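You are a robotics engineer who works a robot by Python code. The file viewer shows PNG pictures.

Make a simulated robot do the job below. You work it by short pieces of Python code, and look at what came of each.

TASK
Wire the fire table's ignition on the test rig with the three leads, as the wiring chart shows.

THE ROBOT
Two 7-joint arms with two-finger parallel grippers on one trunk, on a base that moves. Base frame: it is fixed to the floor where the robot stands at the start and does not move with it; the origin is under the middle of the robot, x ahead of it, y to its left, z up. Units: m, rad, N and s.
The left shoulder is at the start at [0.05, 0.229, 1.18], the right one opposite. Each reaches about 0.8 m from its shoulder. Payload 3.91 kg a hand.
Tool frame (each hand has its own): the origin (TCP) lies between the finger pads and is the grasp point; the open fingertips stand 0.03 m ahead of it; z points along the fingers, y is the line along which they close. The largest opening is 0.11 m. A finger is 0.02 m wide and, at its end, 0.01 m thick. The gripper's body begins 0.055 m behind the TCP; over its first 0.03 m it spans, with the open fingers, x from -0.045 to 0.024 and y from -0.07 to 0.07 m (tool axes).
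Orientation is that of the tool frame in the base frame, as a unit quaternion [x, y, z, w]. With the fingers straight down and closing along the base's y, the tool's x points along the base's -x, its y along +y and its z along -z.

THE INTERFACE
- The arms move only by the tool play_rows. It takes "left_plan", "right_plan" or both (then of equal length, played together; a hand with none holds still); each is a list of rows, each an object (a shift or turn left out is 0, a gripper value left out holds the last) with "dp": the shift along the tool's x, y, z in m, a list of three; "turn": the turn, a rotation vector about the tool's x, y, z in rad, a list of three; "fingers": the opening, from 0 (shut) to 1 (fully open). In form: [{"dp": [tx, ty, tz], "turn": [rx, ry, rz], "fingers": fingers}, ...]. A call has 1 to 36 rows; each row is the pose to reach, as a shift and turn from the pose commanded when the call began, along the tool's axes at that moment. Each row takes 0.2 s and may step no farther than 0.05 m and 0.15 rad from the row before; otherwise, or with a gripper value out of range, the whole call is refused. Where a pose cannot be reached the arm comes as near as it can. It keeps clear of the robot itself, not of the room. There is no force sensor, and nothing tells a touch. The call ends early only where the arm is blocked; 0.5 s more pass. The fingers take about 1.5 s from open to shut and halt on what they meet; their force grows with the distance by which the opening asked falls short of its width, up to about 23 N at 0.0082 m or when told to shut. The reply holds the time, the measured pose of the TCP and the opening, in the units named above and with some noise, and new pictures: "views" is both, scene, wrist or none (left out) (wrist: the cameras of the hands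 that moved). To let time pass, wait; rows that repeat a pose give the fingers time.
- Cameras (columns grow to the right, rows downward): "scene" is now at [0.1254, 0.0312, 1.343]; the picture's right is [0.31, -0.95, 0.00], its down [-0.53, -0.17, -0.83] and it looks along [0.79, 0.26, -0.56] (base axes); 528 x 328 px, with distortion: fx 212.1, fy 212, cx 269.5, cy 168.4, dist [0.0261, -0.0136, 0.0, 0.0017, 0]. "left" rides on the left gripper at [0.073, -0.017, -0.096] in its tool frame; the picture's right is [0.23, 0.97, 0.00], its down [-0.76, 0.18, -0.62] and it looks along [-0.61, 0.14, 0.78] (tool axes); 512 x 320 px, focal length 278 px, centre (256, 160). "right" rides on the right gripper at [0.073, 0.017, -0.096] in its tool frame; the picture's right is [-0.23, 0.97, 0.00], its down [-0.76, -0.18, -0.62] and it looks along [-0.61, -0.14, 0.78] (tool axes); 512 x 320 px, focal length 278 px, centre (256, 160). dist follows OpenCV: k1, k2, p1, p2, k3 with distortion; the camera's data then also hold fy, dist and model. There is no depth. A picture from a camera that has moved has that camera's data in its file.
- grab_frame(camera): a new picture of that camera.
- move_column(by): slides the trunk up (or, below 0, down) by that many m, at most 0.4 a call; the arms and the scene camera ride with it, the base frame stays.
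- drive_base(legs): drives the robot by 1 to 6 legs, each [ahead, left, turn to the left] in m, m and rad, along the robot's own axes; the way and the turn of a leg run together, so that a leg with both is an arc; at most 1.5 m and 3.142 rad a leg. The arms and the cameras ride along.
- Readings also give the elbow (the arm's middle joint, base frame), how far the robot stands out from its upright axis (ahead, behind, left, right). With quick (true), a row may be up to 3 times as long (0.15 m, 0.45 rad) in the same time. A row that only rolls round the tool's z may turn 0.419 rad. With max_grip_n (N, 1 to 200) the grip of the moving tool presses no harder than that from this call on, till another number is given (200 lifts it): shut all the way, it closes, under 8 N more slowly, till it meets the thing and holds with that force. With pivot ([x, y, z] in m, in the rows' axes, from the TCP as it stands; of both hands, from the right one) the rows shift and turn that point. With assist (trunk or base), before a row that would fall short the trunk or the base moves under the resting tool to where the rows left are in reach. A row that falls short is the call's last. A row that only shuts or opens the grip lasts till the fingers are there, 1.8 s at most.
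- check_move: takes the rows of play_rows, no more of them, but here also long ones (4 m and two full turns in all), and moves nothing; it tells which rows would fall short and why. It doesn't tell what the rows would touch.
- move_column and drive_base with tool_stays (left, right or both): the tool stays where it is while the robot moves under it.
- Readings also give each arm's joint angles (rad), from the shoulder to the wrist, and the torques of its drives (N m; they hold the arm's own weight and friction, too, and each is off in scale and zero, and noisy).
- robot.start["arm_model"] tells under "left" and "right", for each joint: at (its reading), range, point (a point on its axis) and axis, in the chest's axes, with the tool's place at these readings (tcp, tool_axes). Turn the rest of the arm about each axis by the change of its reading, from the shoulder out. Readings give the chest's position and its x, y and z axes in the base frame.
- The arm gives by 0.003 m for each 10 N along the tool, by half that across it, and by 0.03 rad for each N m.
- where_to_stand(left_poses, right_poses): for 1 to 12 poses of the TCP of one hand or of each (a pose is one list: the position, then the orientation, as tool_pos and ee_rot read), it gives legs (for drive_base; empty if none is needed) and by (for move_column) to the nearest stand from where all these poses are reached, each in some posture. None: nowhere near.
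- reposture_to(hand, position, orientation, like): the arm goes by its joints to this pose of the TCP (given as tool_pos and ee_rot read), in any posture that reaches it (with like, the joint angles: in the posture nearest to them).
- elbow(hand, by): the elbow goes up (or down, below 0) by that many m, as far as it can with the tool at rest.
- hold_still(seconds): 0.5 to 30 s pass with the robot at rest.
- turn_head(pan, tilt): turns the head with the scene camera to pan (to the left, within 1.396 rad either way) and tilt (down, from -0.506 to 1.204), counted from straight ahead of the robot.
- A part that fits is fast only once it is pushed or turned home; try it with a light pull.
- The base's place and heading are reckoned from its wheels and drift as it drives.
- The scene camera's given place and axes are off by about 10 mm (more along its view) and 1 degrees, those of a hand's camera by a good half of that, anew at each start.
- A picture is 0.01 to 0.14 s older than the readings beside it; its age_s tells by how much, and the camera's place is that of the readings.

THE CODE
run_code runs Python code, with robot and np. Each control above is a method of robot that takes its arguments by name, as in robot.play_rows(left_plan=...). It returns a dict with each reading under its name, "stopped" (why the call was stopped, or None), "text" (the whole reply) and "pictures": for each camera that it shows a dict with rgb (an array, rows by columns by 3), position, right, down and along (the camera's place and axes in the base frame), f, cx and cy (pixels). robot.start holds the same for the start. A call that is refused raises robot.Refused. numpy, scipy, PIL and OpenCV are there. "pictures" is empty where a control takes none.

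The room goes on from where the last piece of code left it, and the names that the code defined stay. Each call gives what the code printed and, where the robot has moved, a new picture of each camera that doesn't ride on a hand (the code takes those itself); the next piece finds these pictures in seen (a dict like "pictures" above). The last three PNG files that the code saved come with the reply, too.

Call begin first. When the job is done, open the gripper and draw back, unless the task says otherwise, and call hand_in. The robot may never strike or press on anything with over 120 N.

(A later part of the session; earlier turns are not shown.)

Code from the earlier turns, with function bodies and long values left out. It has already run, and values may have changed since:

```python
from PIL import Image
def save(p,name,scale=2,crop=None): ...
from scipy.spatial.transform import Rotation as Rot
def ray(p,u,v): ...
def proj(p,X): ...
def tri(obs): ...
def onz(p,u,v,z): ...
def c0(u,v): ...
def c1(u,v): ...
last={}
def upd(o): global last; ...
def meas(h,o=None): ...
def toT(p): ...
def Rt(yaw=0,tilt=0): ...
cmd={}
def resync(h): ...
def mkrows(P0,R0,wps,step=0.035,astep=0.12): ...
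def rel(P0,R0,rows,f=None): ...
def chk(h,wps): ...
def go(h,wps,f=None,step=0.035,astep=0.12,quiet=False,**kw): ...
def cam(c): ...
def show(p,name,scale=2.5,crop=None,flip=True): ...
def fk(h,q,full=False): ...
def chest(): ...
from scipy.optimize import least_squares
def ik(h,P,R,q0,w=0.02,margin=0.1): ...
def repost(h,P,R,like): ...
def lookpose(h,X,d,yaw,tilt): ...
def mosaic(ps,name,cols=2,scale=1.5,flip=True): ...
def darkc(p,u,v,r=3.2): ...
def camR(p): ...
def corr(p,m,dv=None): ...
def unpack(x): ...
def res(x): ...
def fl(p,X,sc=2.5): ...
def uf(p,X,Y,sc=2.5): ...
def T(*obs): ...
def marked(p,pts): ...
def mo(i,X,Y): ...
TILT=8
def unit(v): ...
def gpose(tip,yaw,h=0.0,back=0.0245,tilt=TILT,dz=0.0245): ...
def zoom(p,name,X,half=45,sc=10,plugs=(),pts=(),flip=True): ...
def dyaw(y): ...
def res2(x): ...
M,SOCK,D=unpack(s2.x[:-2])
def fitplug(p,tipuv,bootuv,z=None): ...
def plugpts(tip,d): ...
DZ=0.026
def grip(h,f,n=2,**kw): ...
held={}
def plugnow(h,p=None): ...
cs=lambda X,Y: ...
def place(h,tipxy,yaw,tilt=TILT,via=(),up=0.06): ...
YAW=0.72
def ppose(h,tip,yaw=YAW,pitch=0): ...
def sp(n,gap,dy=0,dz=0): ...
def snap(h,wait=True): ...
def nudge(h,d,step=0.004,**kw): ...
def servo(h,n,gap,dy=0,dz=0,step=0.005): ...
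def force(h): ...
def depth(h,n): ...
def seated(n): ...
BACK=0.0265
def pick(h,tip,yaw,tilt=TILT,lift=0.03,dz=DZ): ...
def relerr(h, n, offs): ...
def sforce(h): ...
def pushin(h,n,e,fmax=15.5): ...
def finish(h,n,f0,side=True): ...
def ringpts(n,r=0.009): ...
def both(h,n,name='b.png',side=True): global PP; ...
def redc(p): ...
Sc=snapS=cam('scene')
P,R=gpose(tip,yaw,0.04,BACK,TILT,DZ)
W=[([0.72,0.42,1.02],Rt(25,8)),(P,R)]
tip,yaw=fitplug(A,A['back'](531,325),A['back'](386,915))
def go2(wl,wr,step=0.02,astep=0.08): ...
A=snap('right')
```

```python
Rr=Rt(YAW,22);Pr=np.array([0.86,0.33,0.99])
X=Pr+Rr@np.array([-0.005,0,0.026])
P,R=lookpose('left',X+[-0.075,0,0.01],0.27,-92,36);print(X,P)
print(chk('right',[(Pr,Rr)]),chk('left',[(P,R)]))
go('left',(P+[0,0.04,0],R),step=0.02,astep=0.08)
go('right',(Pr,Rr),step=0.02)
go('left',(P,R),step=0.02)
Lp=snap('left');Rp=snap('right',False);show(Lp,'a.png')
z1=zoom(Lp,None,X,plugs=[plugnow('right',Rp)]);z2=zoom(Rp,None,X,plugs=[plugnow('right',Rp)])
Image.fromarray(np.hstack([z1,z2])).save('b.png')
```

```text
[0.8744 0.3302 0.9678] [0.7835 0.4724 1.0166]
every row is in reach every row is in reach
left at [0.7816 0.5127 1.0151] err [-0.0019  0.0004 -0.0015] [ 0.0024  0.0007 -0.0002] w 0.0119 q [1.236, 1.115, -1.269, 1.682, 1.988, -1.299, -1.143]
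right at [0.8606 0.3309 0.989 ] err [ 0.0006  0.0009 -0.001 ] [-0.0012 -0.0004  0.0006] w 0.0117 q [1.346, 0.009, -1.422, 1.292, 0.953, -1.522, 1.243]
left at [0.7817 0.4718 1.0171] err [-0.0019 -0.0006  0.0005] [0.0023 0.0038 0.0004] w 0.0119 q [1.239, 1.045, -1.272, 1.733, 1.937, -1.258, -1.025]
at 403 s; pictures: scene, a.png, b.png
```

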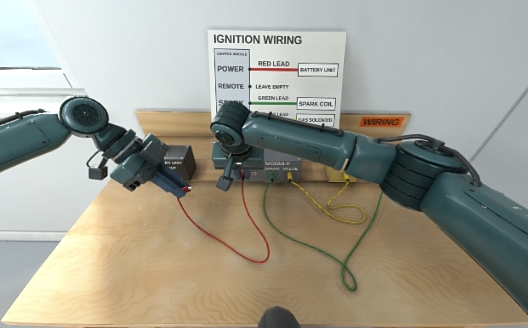

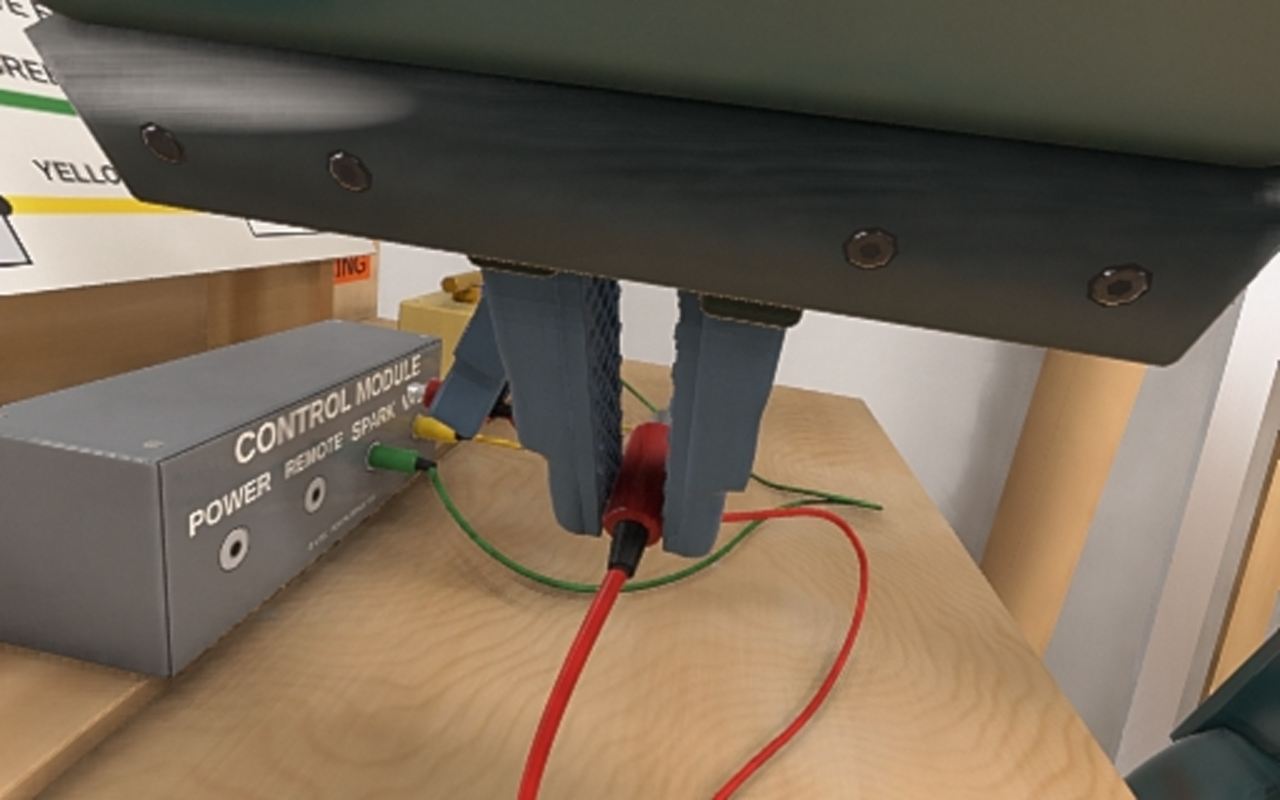

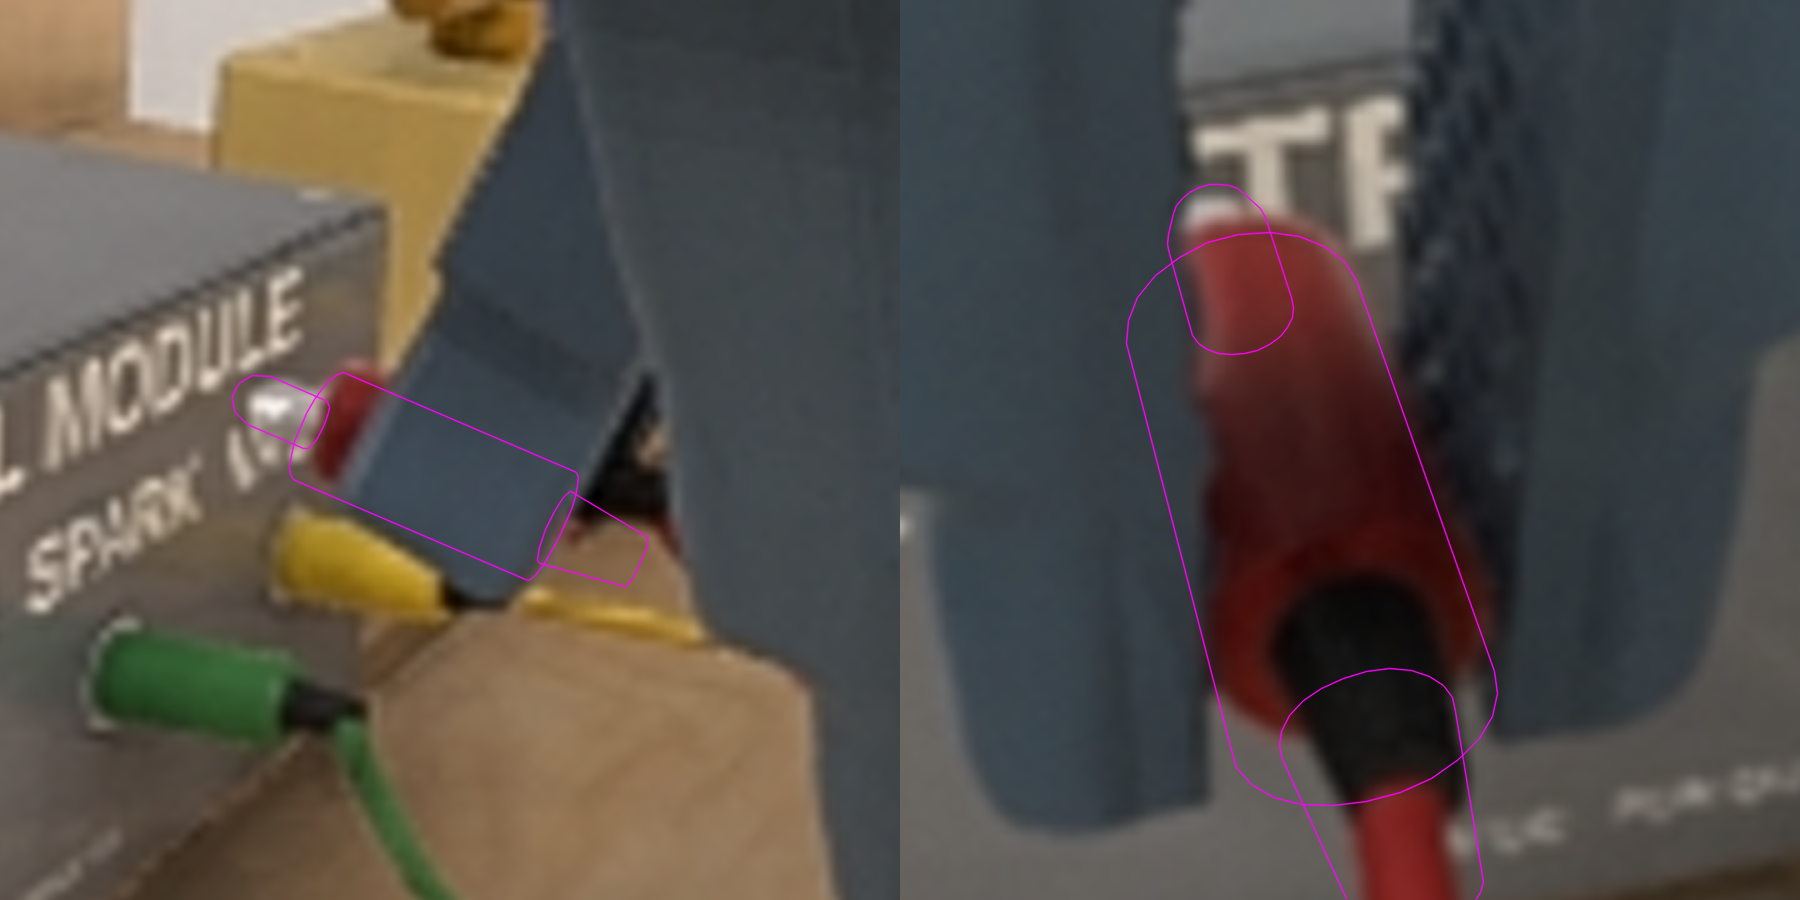

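```python
Pt,Rtl=Rp['tool']
ob=[(Lp,0.0027,Lp['back'](272,405)[1:],1),(Lp,0.045,Lp['back'](668,508)[1:],0.5),(Rp,0.0027,Rp['back'](317,240)[1:],1),(Rp,0.045,Rp['back'](502,812)[1:],1),(Rp,0.0358,Rp['back'](450,635)[1:],1)]
def hm(x): return np.array([x[0],0,x[1]]),np.array([-np.cos(x[2]),0,np.sin(x[2])])
def rr(x):
    t,d=hm(x);return np.concatenate([w*(proj(p,Pt+Rtl@(t-s_*d))-uv) for p,s_,uv,w in ob])
s3=least_squares(rr,[-0.026,0.03,0.28],x_scale=[1e-3,1e-3,1e-2]);print(s3.x,np.degrees(s3.x[2]),s3.fun)
held['right']=hm(s3.x)
z1=zoom(Lp,None,X,plugs=[plugnow('right',Rp)]);z2=zoom(Rp,None,X,plugs=[plugnow('right',Rp)])
Image.fromarray(np.hstack([z1,z2])).save('b.png')
print(chk('right',[ppose('right',sp('power',0.025)),ppose('right',sp('power',-0.018))]))
print(ik('right',*ppose('right',sp('power',-0.018)),last['right_joint angles'],0.002,0.02))
```

```text
[-0.0259  0.03    0.2908] 16.66234173437778 [ 1.0483  0.3808  0.7716  0.1074 -0.0925  0.2523 -1.4461  1.2922 -1.3713 -1.4871]
every row is in reach
(array([ 1.3518, -0.3814, -1.5703,  0.3805,  1.2029, -1.1996,  0.8232]), np.float64(0.05399872976328003), array([0.6502, 0.1671, 1.1543]))
at 403 s; pictures: scene, b.png
```

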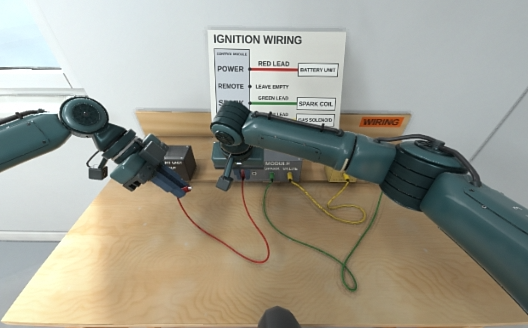

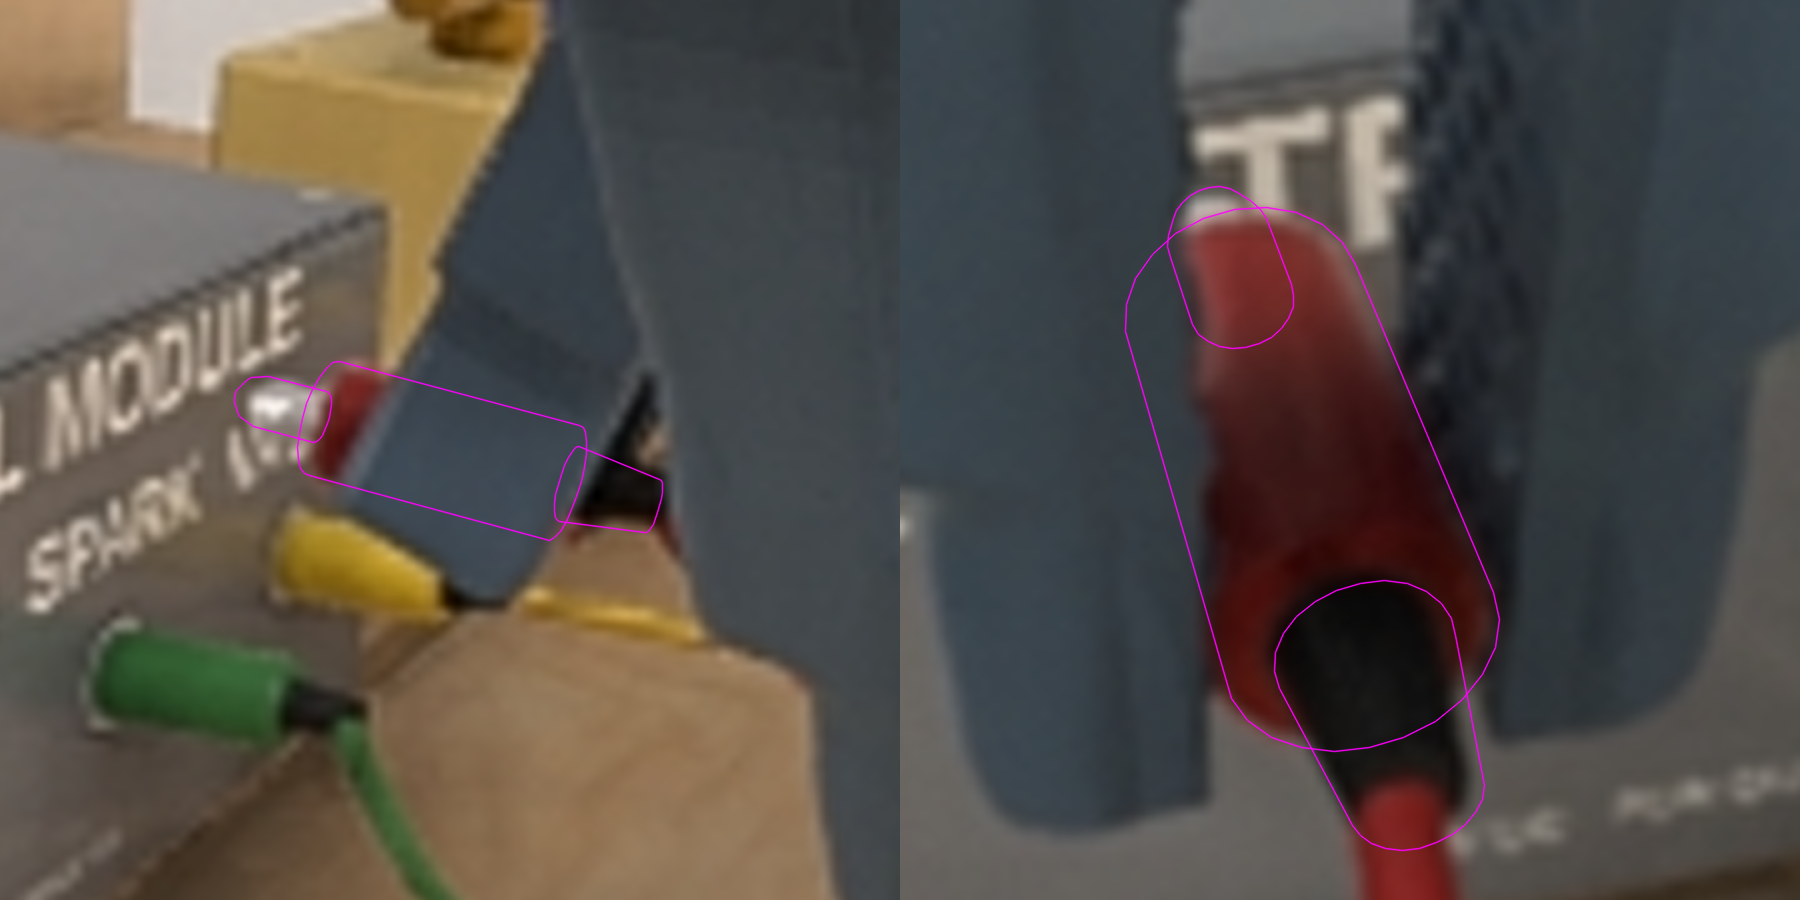

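```python
o=upd(robot.drive_base(legs=[[0,0.10,0]]));print(o['stopped'],chest()[0])
a=snap('left');b=snap('right',False);cmd['left']=a['tool'];cmd['right']=b['tool'];print(cmd['left'][0],meas('left')[0],cmd['right'][0],meas('right')[0])
W=[ppose('right',sp('power',0.06,0,0.02)),ppose('right',sp('power',0.025))]
print(chk('right',W+[ppose('right',sp('power',-0.018))]))
go('right',W,step=0.015)
P,R=lookpose('left',sp('power',0.105,0,0.012),0.27,-84,30);print(P,chk('left',[(P,R)]))
go('left',(P,R),step=0.02)
both('right','power');show(PP['left'],'a.png')
```

```text
None [0.3241 0.3582 1.2135]
[0.7832 0.5672 1.0169] [0.783  0.568  1.0173] [0.8604 0.4278 0.9868] [0.8589 0.4281 0.9893]
every row is in reach
right at [0.8896 0.3647 0.9241] err [-0.001  -0.0006  0.0024] [ 0.0042 -0.0045  0.0019] w 0.0117 q [1.244, 0.117, -1.414, 1.19, 0.974, -1.407, 1.063]
[0.8091 0.4986 0.9658] every row is in reach
left at [0.8092 0.4987 0.9662] err [0.0001 0.0001 0.0004] [-0.0034 -0.0057 -0.0006] w 0.0119 q [1.222, 0.834, -1.363, 1.698, 1.667, -1.124, -0.71]
tip-sock [-24.0569  -0.0311   2.5404] yaw 0.6475776043212959 pitch 0.1777102784292865
at 411 s; pictures: scene, b.png, a.png
```

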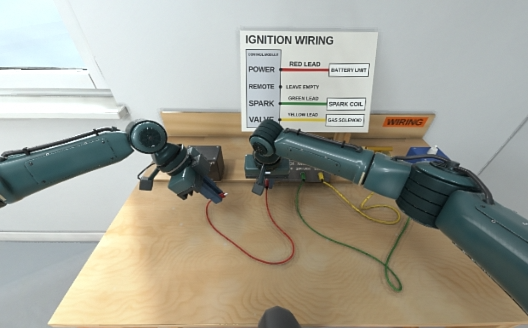

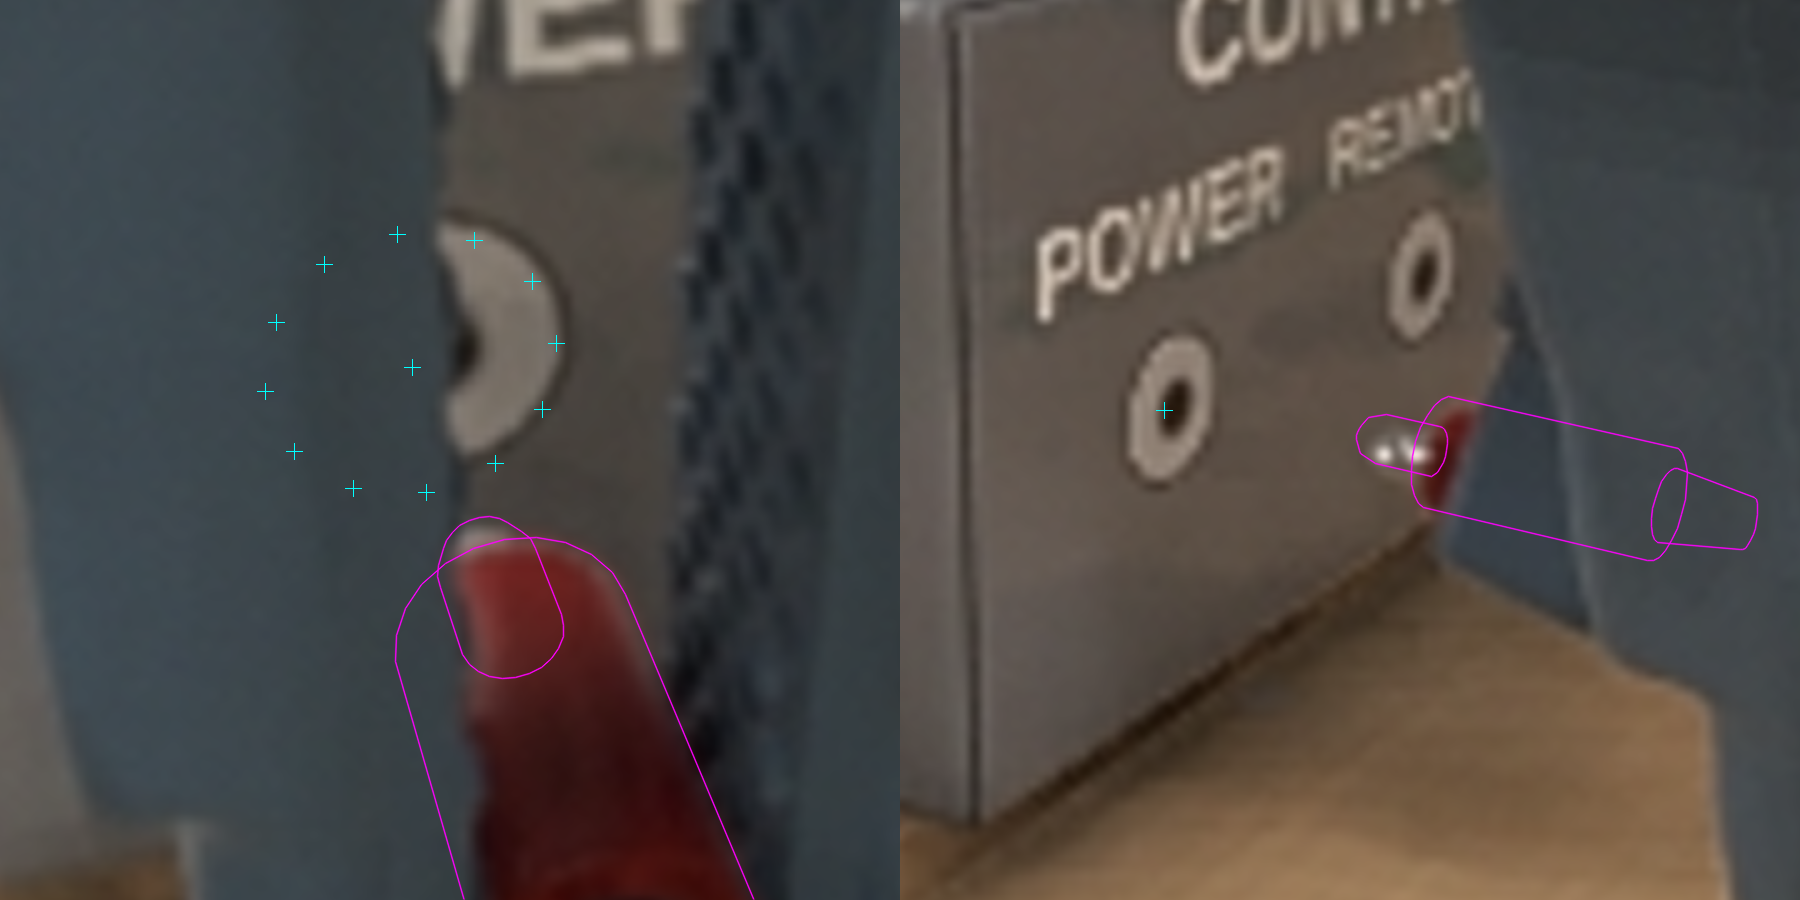

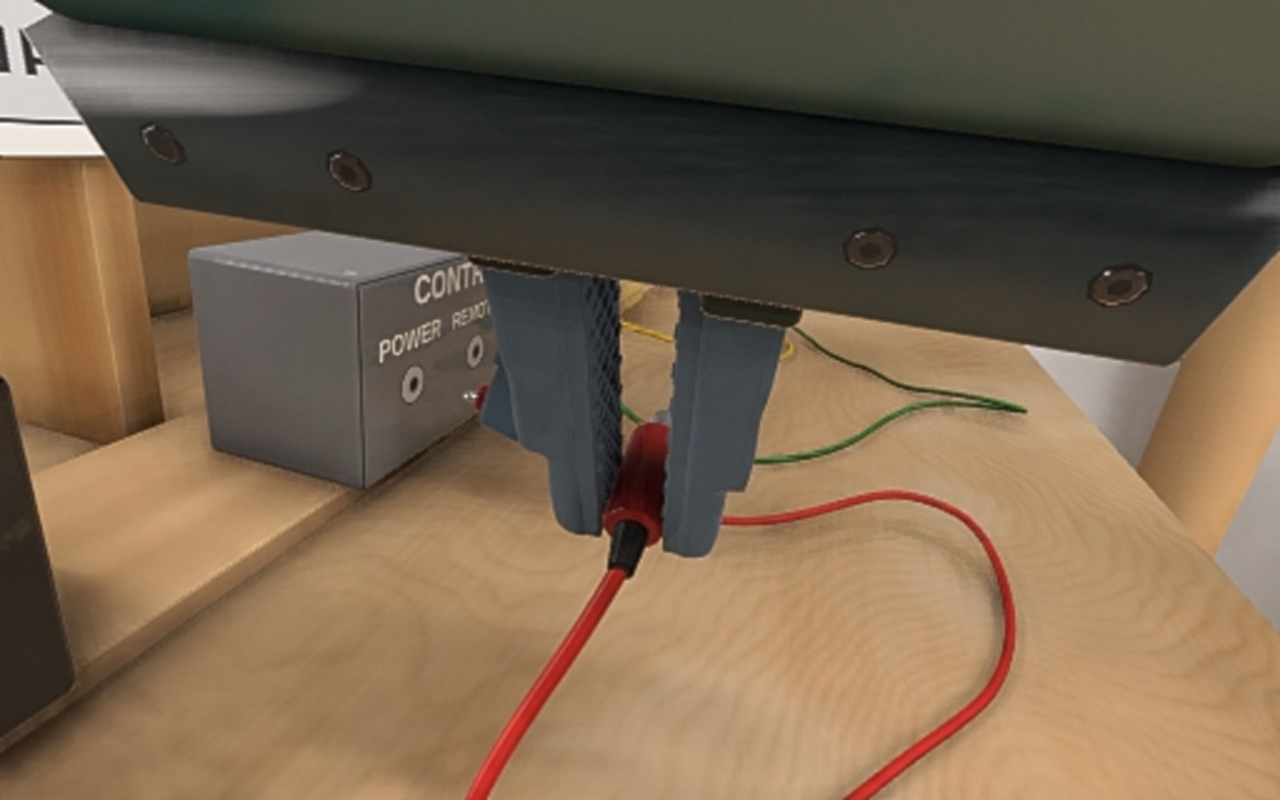

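```python
e=relerr('right','power',dict(right=(14,-32),left=(0,-11)))
held['right']=(held['right'][0]+[0.0005,0,0.0005],held['right'][1])
nudge('right',-0.004*dyaw(YAW)-e,0.005)
both('right','power')
```

```text
tip-sock [-25.0104   1.1066   1.2579] resid [-0.  3. -1. -5.]
right at [0.9113 0.3644 0.9222] err [-0.0003  0.0001  0.0018] [ 0.0045 -0.0045 -0.0001] w 0.0117 q [1.253, 0.075, -1.401, 1.066, 0.984, -1.372, 0.988]
tip-sock [-4.894  -1.5819  0.2763] yaw 0.7077988371071322 pitch 0.10024279990063803
at 413 s; pictures: scene, b.png
```

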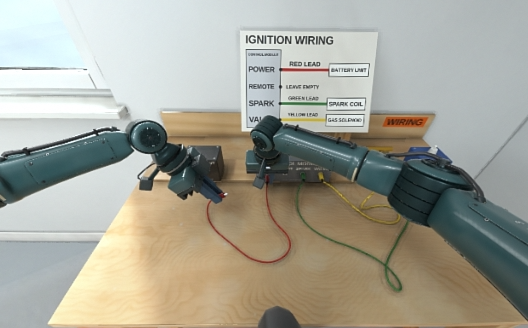

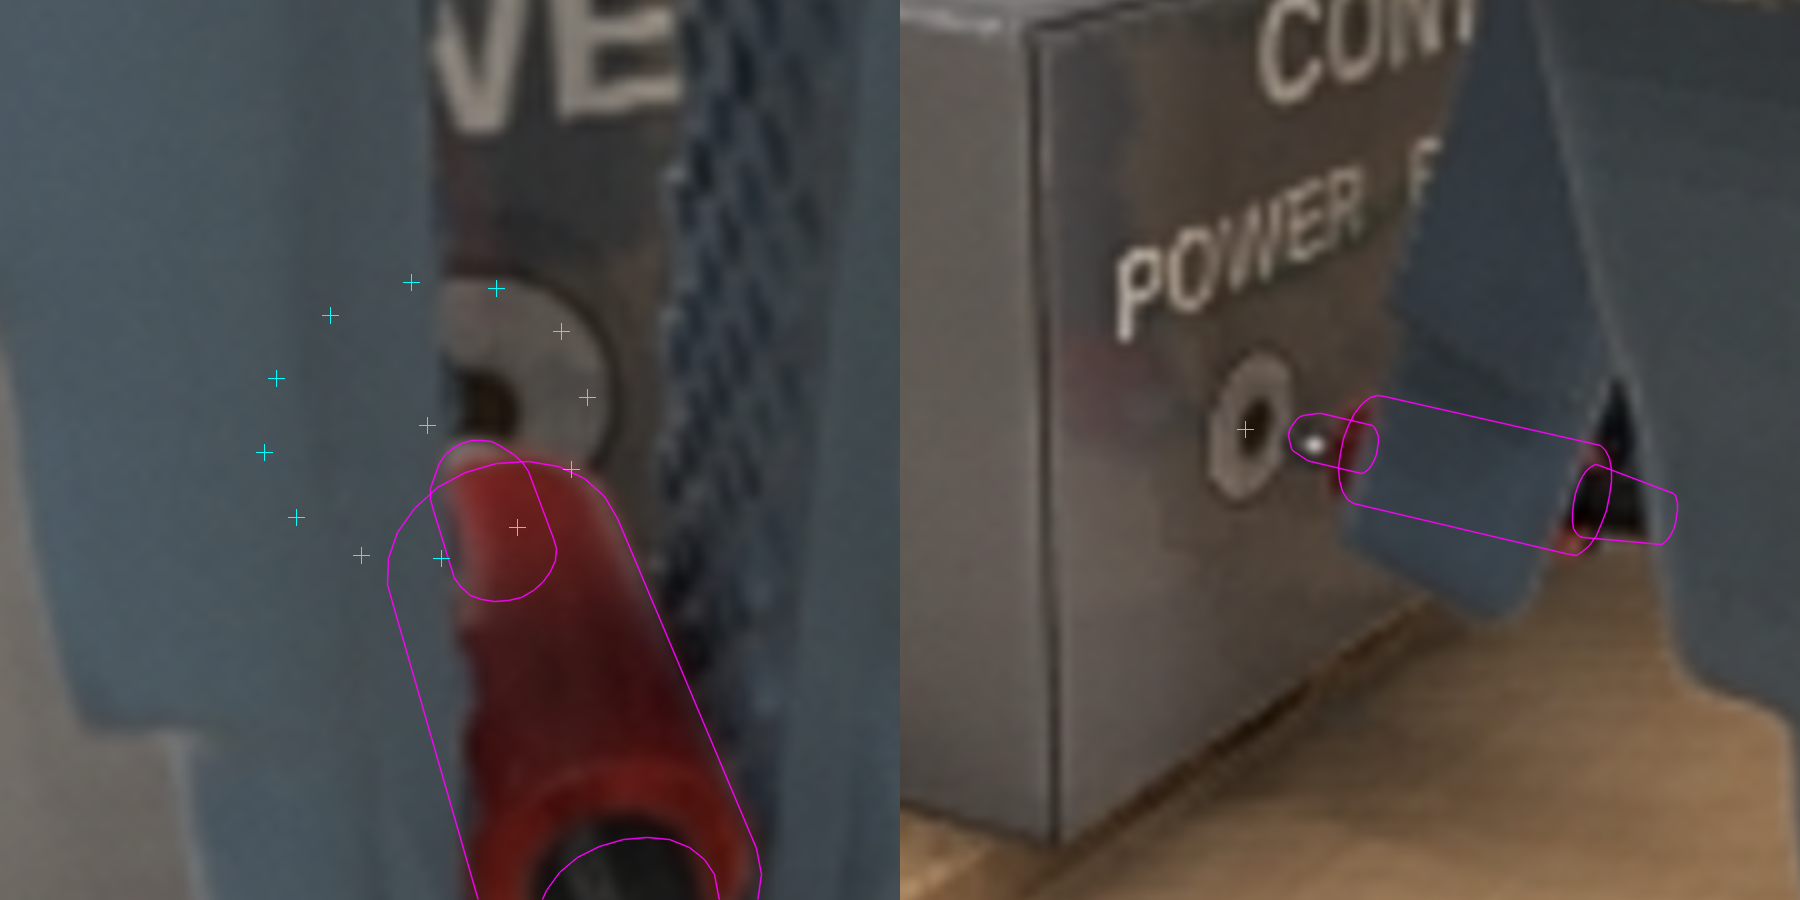

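```python
e=relerr('right','power',dict(right=(41,-10),left=(16,-1)))
f0=pushin('right','power',e)
both('right','power')
```

```text
tip-sock [-4.7193  0.6746  0.1603] resid [-0.  3. -3. -6.]
cmd 2.0 [ 0.5865 -2.0829 -0.9364] 1.1
cmd 6.0 [ 2.6333 -2.3762 -0.4391] 4.3
cmd 9.0 [ 4.2193 -1.949   0.0279] 7.8
cmd 11.0 [ 5.7683 -2.003   1.5955] 10.2
cmd 13.0 [ 9.6588 -1.2004 -0.3283] 8.7
cmd 15.0 [10.0428 -1.2586 -0.3937] 10.5
!!STOP None [-0.0081 -0.0004  0.0018] [ 0.0003  0.0144 -0.0011] t: 418.2
left_tool_pos: [0.6912, 0.6508, 0.966]
left_ee_rot: [0.569, 0.78, -0.154, 0.211]
left_gripper_width: 0.0119
left_joint angles: [1.222, 0.833, -1.363, 1.693, 1.672, -1.129, -0.712]
left_joint torques: [13.47, 0.76, 5.55, -0.15, 0.3, 0.23, -0.09]
left_elbow: [0.4126, 0.9044, 1.1413]
right_tool_pos: [0.833, 0.5424, 0.9221]
right_ee_rot: [-0.106, 0.985, 0.015, 0.137]
right_gripper_width: 0.0117
right_joint angles: [1.265, 0.024, -1.386, 0.934, 1.005, -1.356, 0.909]
right_joint torques: [30.0, 0.27, 7.11, -0.57, -1.81, 2.93, -0.03]
right_elbow: [0.6304, 0.2764, 1.1231]
right joints allow a turn about the tool's z of: [2.443, -3.84]
trunk travel left (down, up): [-0.434, 0.069]
robot x, y, heading: [0.2464, 0.416, 0.205]
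stands out: [0.628, 0.295, 0.512, 0.295]
chest position: [0.2448, 0.4159, 1.2143]
chest axes: [[0.9788, 0.2046, 0.002], [-0.2046, 0.9788, 0.0003], [-0.0019, -0.0007, 1.0]]
head pan, tilt: [0.0, 0.721]
cmd 17.0 [ 8.5654 -2.1266 -0.3629] 15.3
tip-sock [ 8.52   -2.1048 -0.3402] yaw 0.6065995480302692 pitch -0.8434362640799045
at 419 s; pictures: scene, b.png
```

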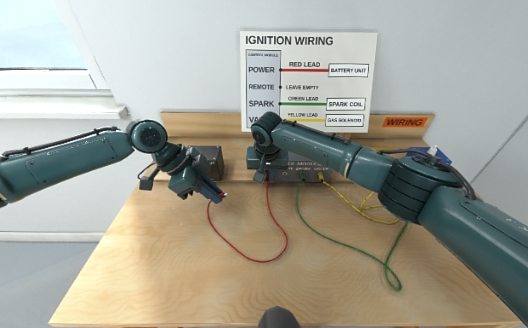

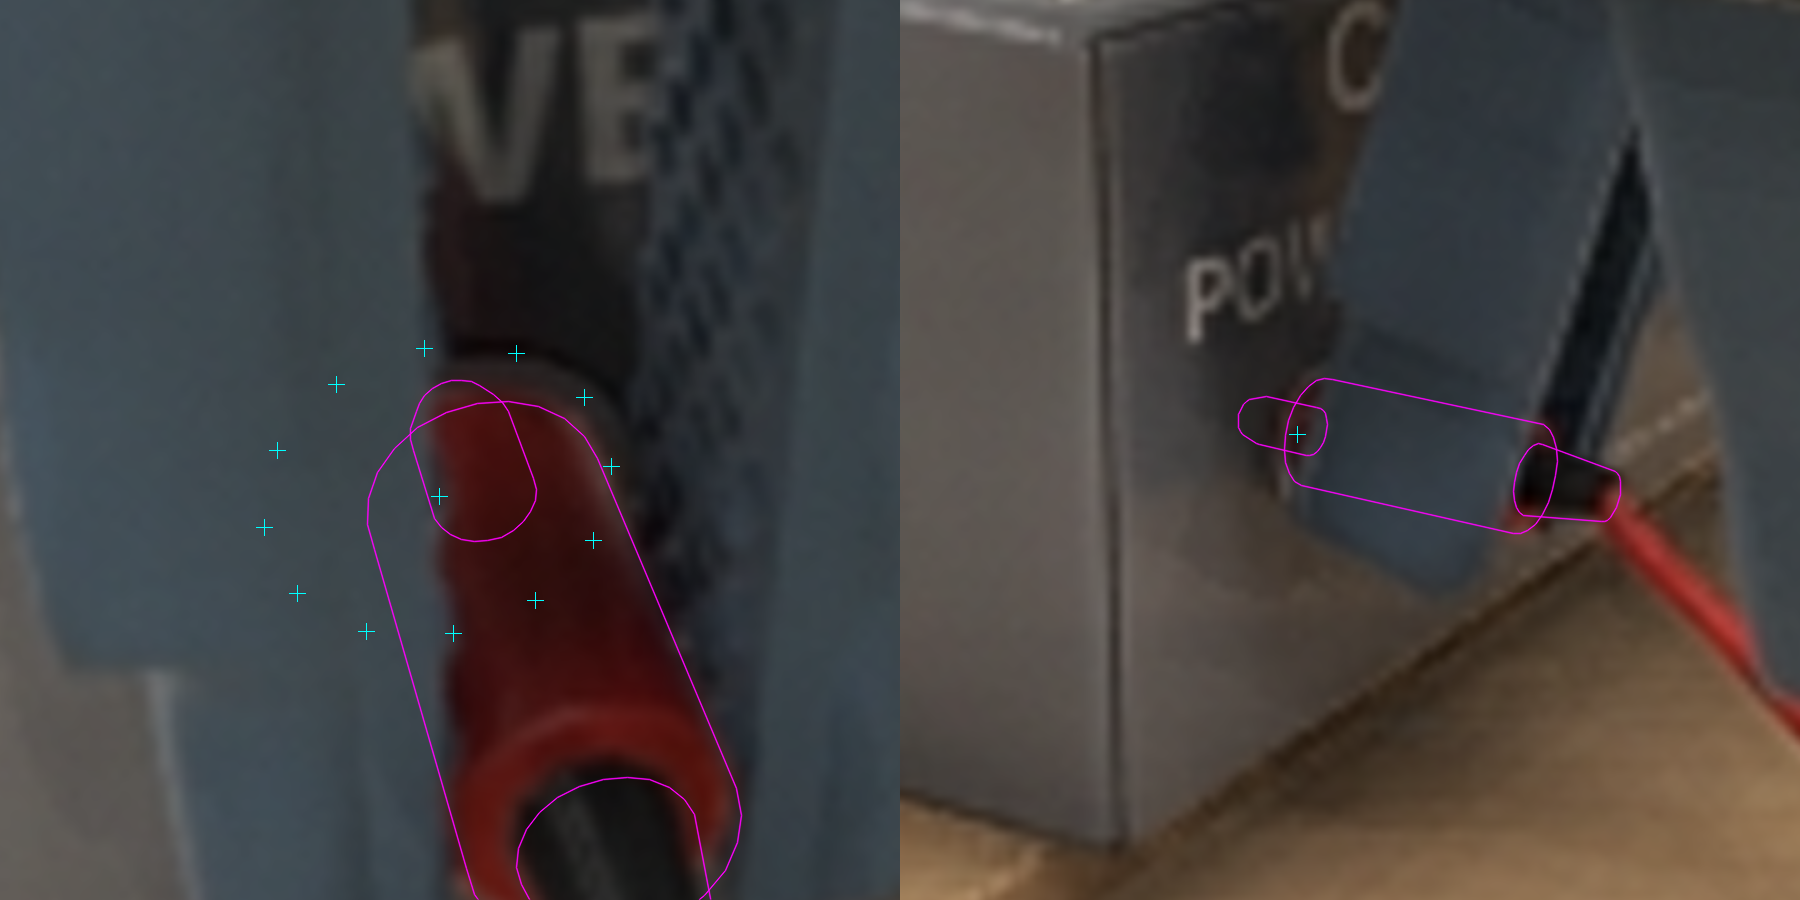

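```python
cmd['right']=(cmd['right'][0]-np.array([-0.0081,-0.0004,0.0018]),Rot.from_rotvec([-0.0003,-0.0144,0.0011]).as_matrix()@cmd['right'][1])
TOL=0.012
def go(h,wps,f=None,step=0.035,astep=0.12,quiet=False,**kw):
    if isinstance(wps,tuple): wps=[wps]
    rows=mkrows(*cmd[h],wps,step,astep)
    while rows:
        part,rows=rows[:24],rows[24:]
        P0,R0=cmd[h]
        o=upd(robot.play_rows(**{h+'_plan':rel(P0,R0,part,f)},**kw))
        cmd[h]=part[-1]
        P,R=meas(h)
        e=P-cmd[h][0];ea=Rot.from_matrix(R@cmd[h][1].T).as_rotvec()
        if o['stopped'] or np.linalg.norm(e)>TOL or np.linalg.norm(ea)>0.05:
            print('!!STOP',o['stopped'],e,ea,o['text']);resync(h);return False
    if not quiet: print(h,'at',P,'err',e,ea,'w',o[h+'_gripper_width'],'q',o[h+'_joint angles'])
    return True
finish('right','power',f0)
```

```text
unload [10.0202 -2.2118 -0.7309] 3.1
pull [ 9.8409 -1.947  -0.8953] -5.7
press [ 9.4297 -1.8422  0.0524] 11.8
rest 2.9
right width 0.0272 None
right at [0.9144 0.3611 0.9567] err [-0.0009 -0.0026  0.0014] [ 0.0026 -0.      0.0014] w 0.0272 q [1.312, 0.089, -1.382, 1.093, 1.028, -1.428, 0.979]
at 424 s; pictures: scene, b.png
```

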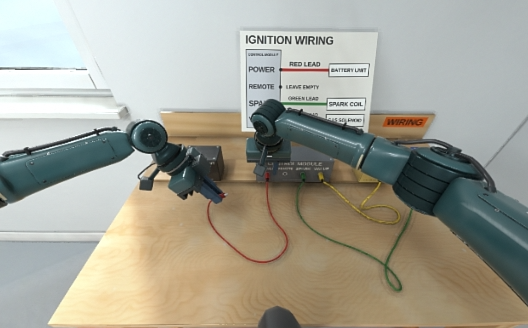

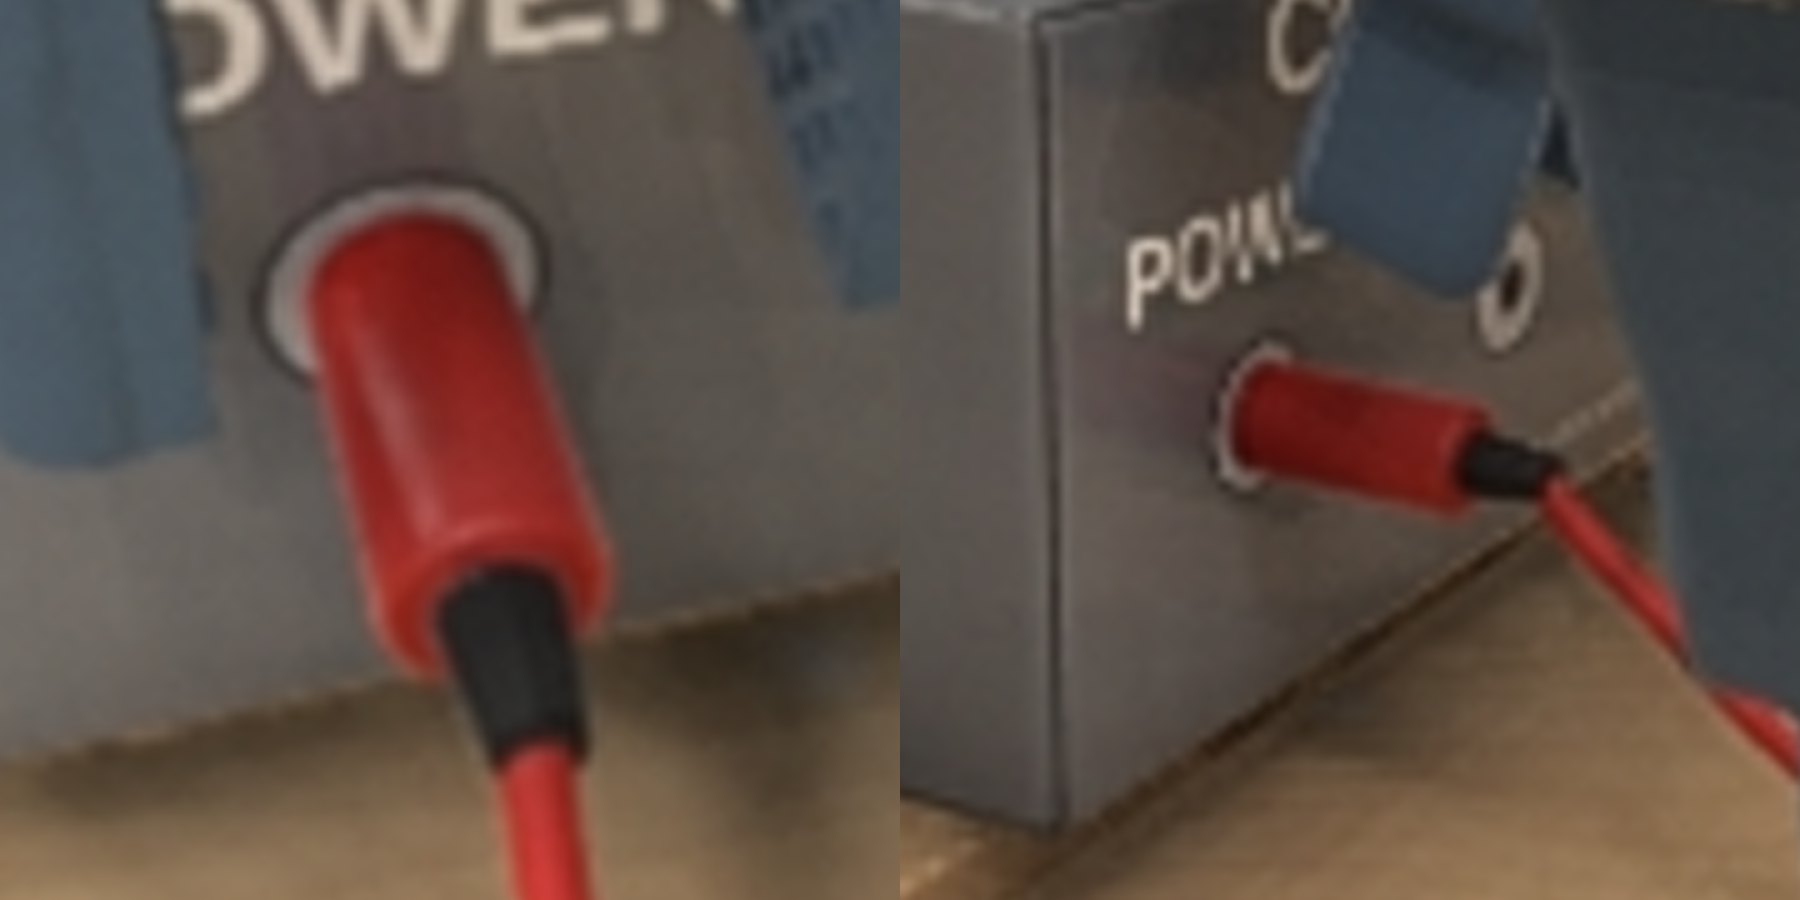

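```python
SOCK['batt']=SOCK['batt']+[0,-0.0012,0]
go('right',([0.85,0.33,1.02],Rt(15,20)))
W=[([0.82,0.57,0.97],Rt(-20,12)),ppose('left',sp('batt',0.06,0,0.015)),ppose('left',sp('batt',0.025))]
print(chk('left',W));go('left',W,step=0.02,astep=0.08)
P,R=lookpose('right',sp('batt',0.03),0.28,74,28);print(P)
W=[(P+[-0.02,-0.04,0.05],R),(P,R)];print(chk('right',W))
go('right',W,step=0.025,f=0.7)
both('left','batt');show(PP['right'],'a.png')
```

```text
right at [0.8492 0.3292 1.0212] err [-0.0008 -0.0008  0.0012] [-0.0035 -0.0062 -0.0023] w 0.0272 q [1.361, 0.358, -1.351, 1.62, 1.089, -1.524, 0.956]
every row is in reach
left at [0.8907 0.5695 0.9263] err [-0.0009 -0.0003  0.0001] [-0.005  -0.0008 -0.001 ] w 0.0119 q [1.307, 0.627, -1.468, 1.358, 1.281, -1.368, 0.754]
[0.8557 0.438  0.9626]
every row is in reach
right at [0.8529 0.4378 0.9635] err [-0.0028 -0.0001  0.0009] [-0.0013  0.001  -0.0023] w 0.0777 q [1.25, 0.169, -1.354, 1.286, 1.332, -1.152, -0.236]
tip-sock [-25.1381  -1.1211   0.0394] yaw 0.6481292602274807 pitch 0.044813402398340633
at 434 s; pictures: scene, b.png, a.png
```

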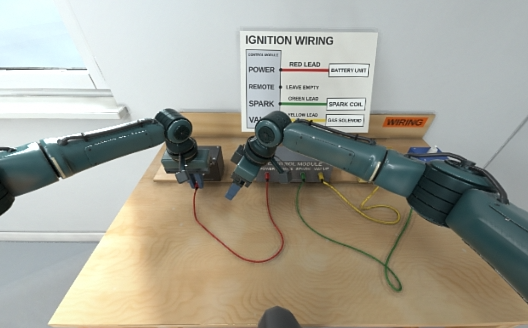

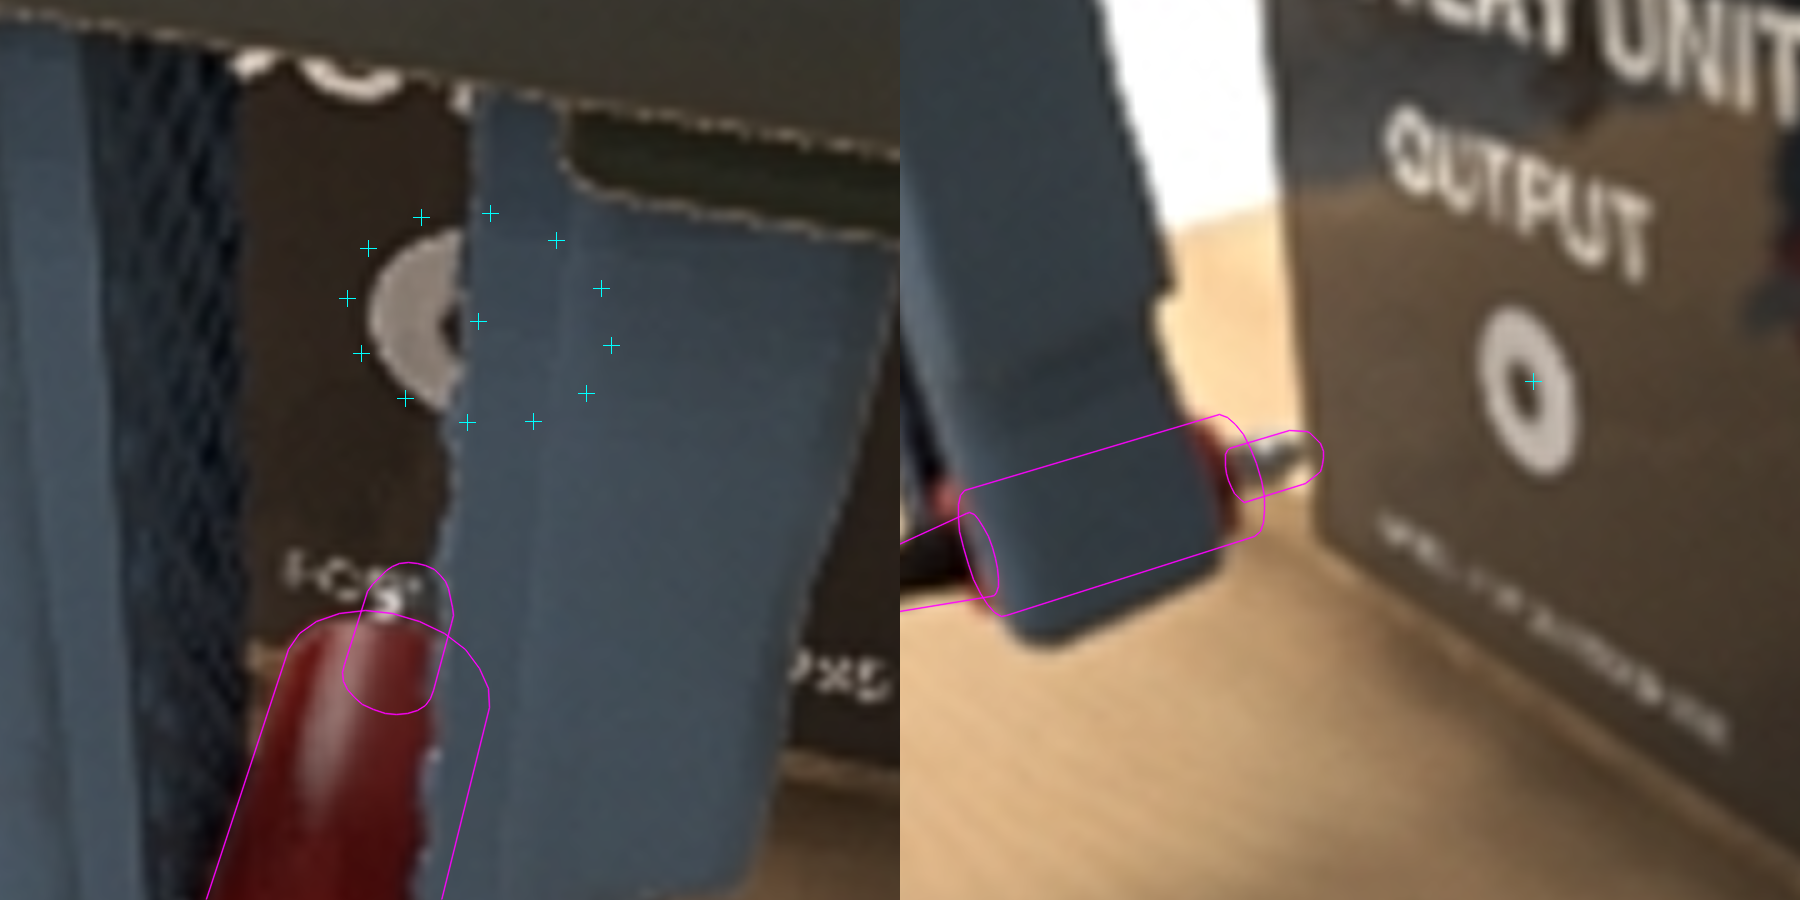

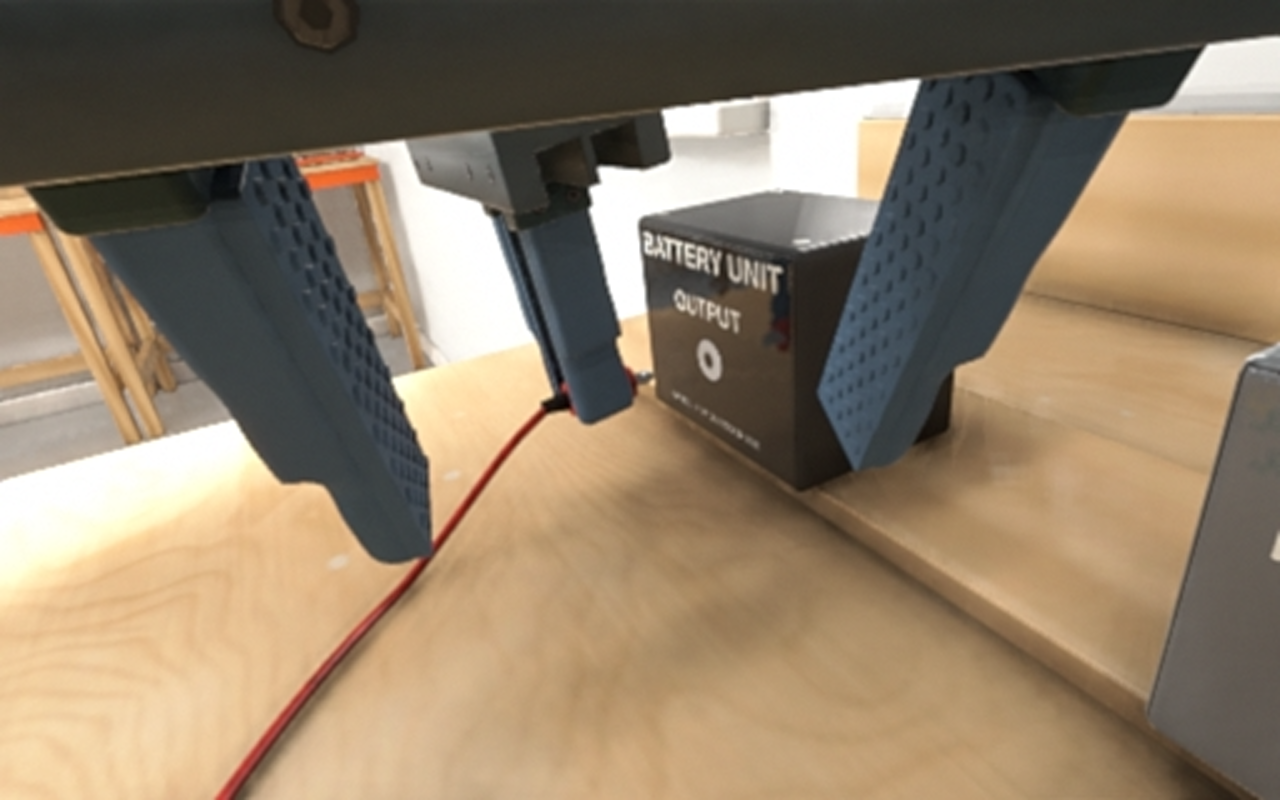

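```python
e=relerr('left','batt',dict(left=(8,6),right=(15,10)))
nudge('left',-0.004*dyaw(YAW)-e,0.005)
both('left','batt')
```

```text
tip-sock [-26.3887  -0.6725   1.367 ] resid [ 0. -1. -1.  0.]
left at [0.9141 0.5695 0.9265] err [ 0.0001 -0.0009  0.0016] [-0.005  -0.0008 -0.001 ] w 0.0119 q [1.326, 0.56, -1.482, 1.215, 1.307, -1.347, 0.677]
tip-sock [-1.7636 -0.1073 -0.244 ] yaw 0.5280685116020288 pitch 0.10186634684858367
at 436 s; pictures: scene, b.png
```

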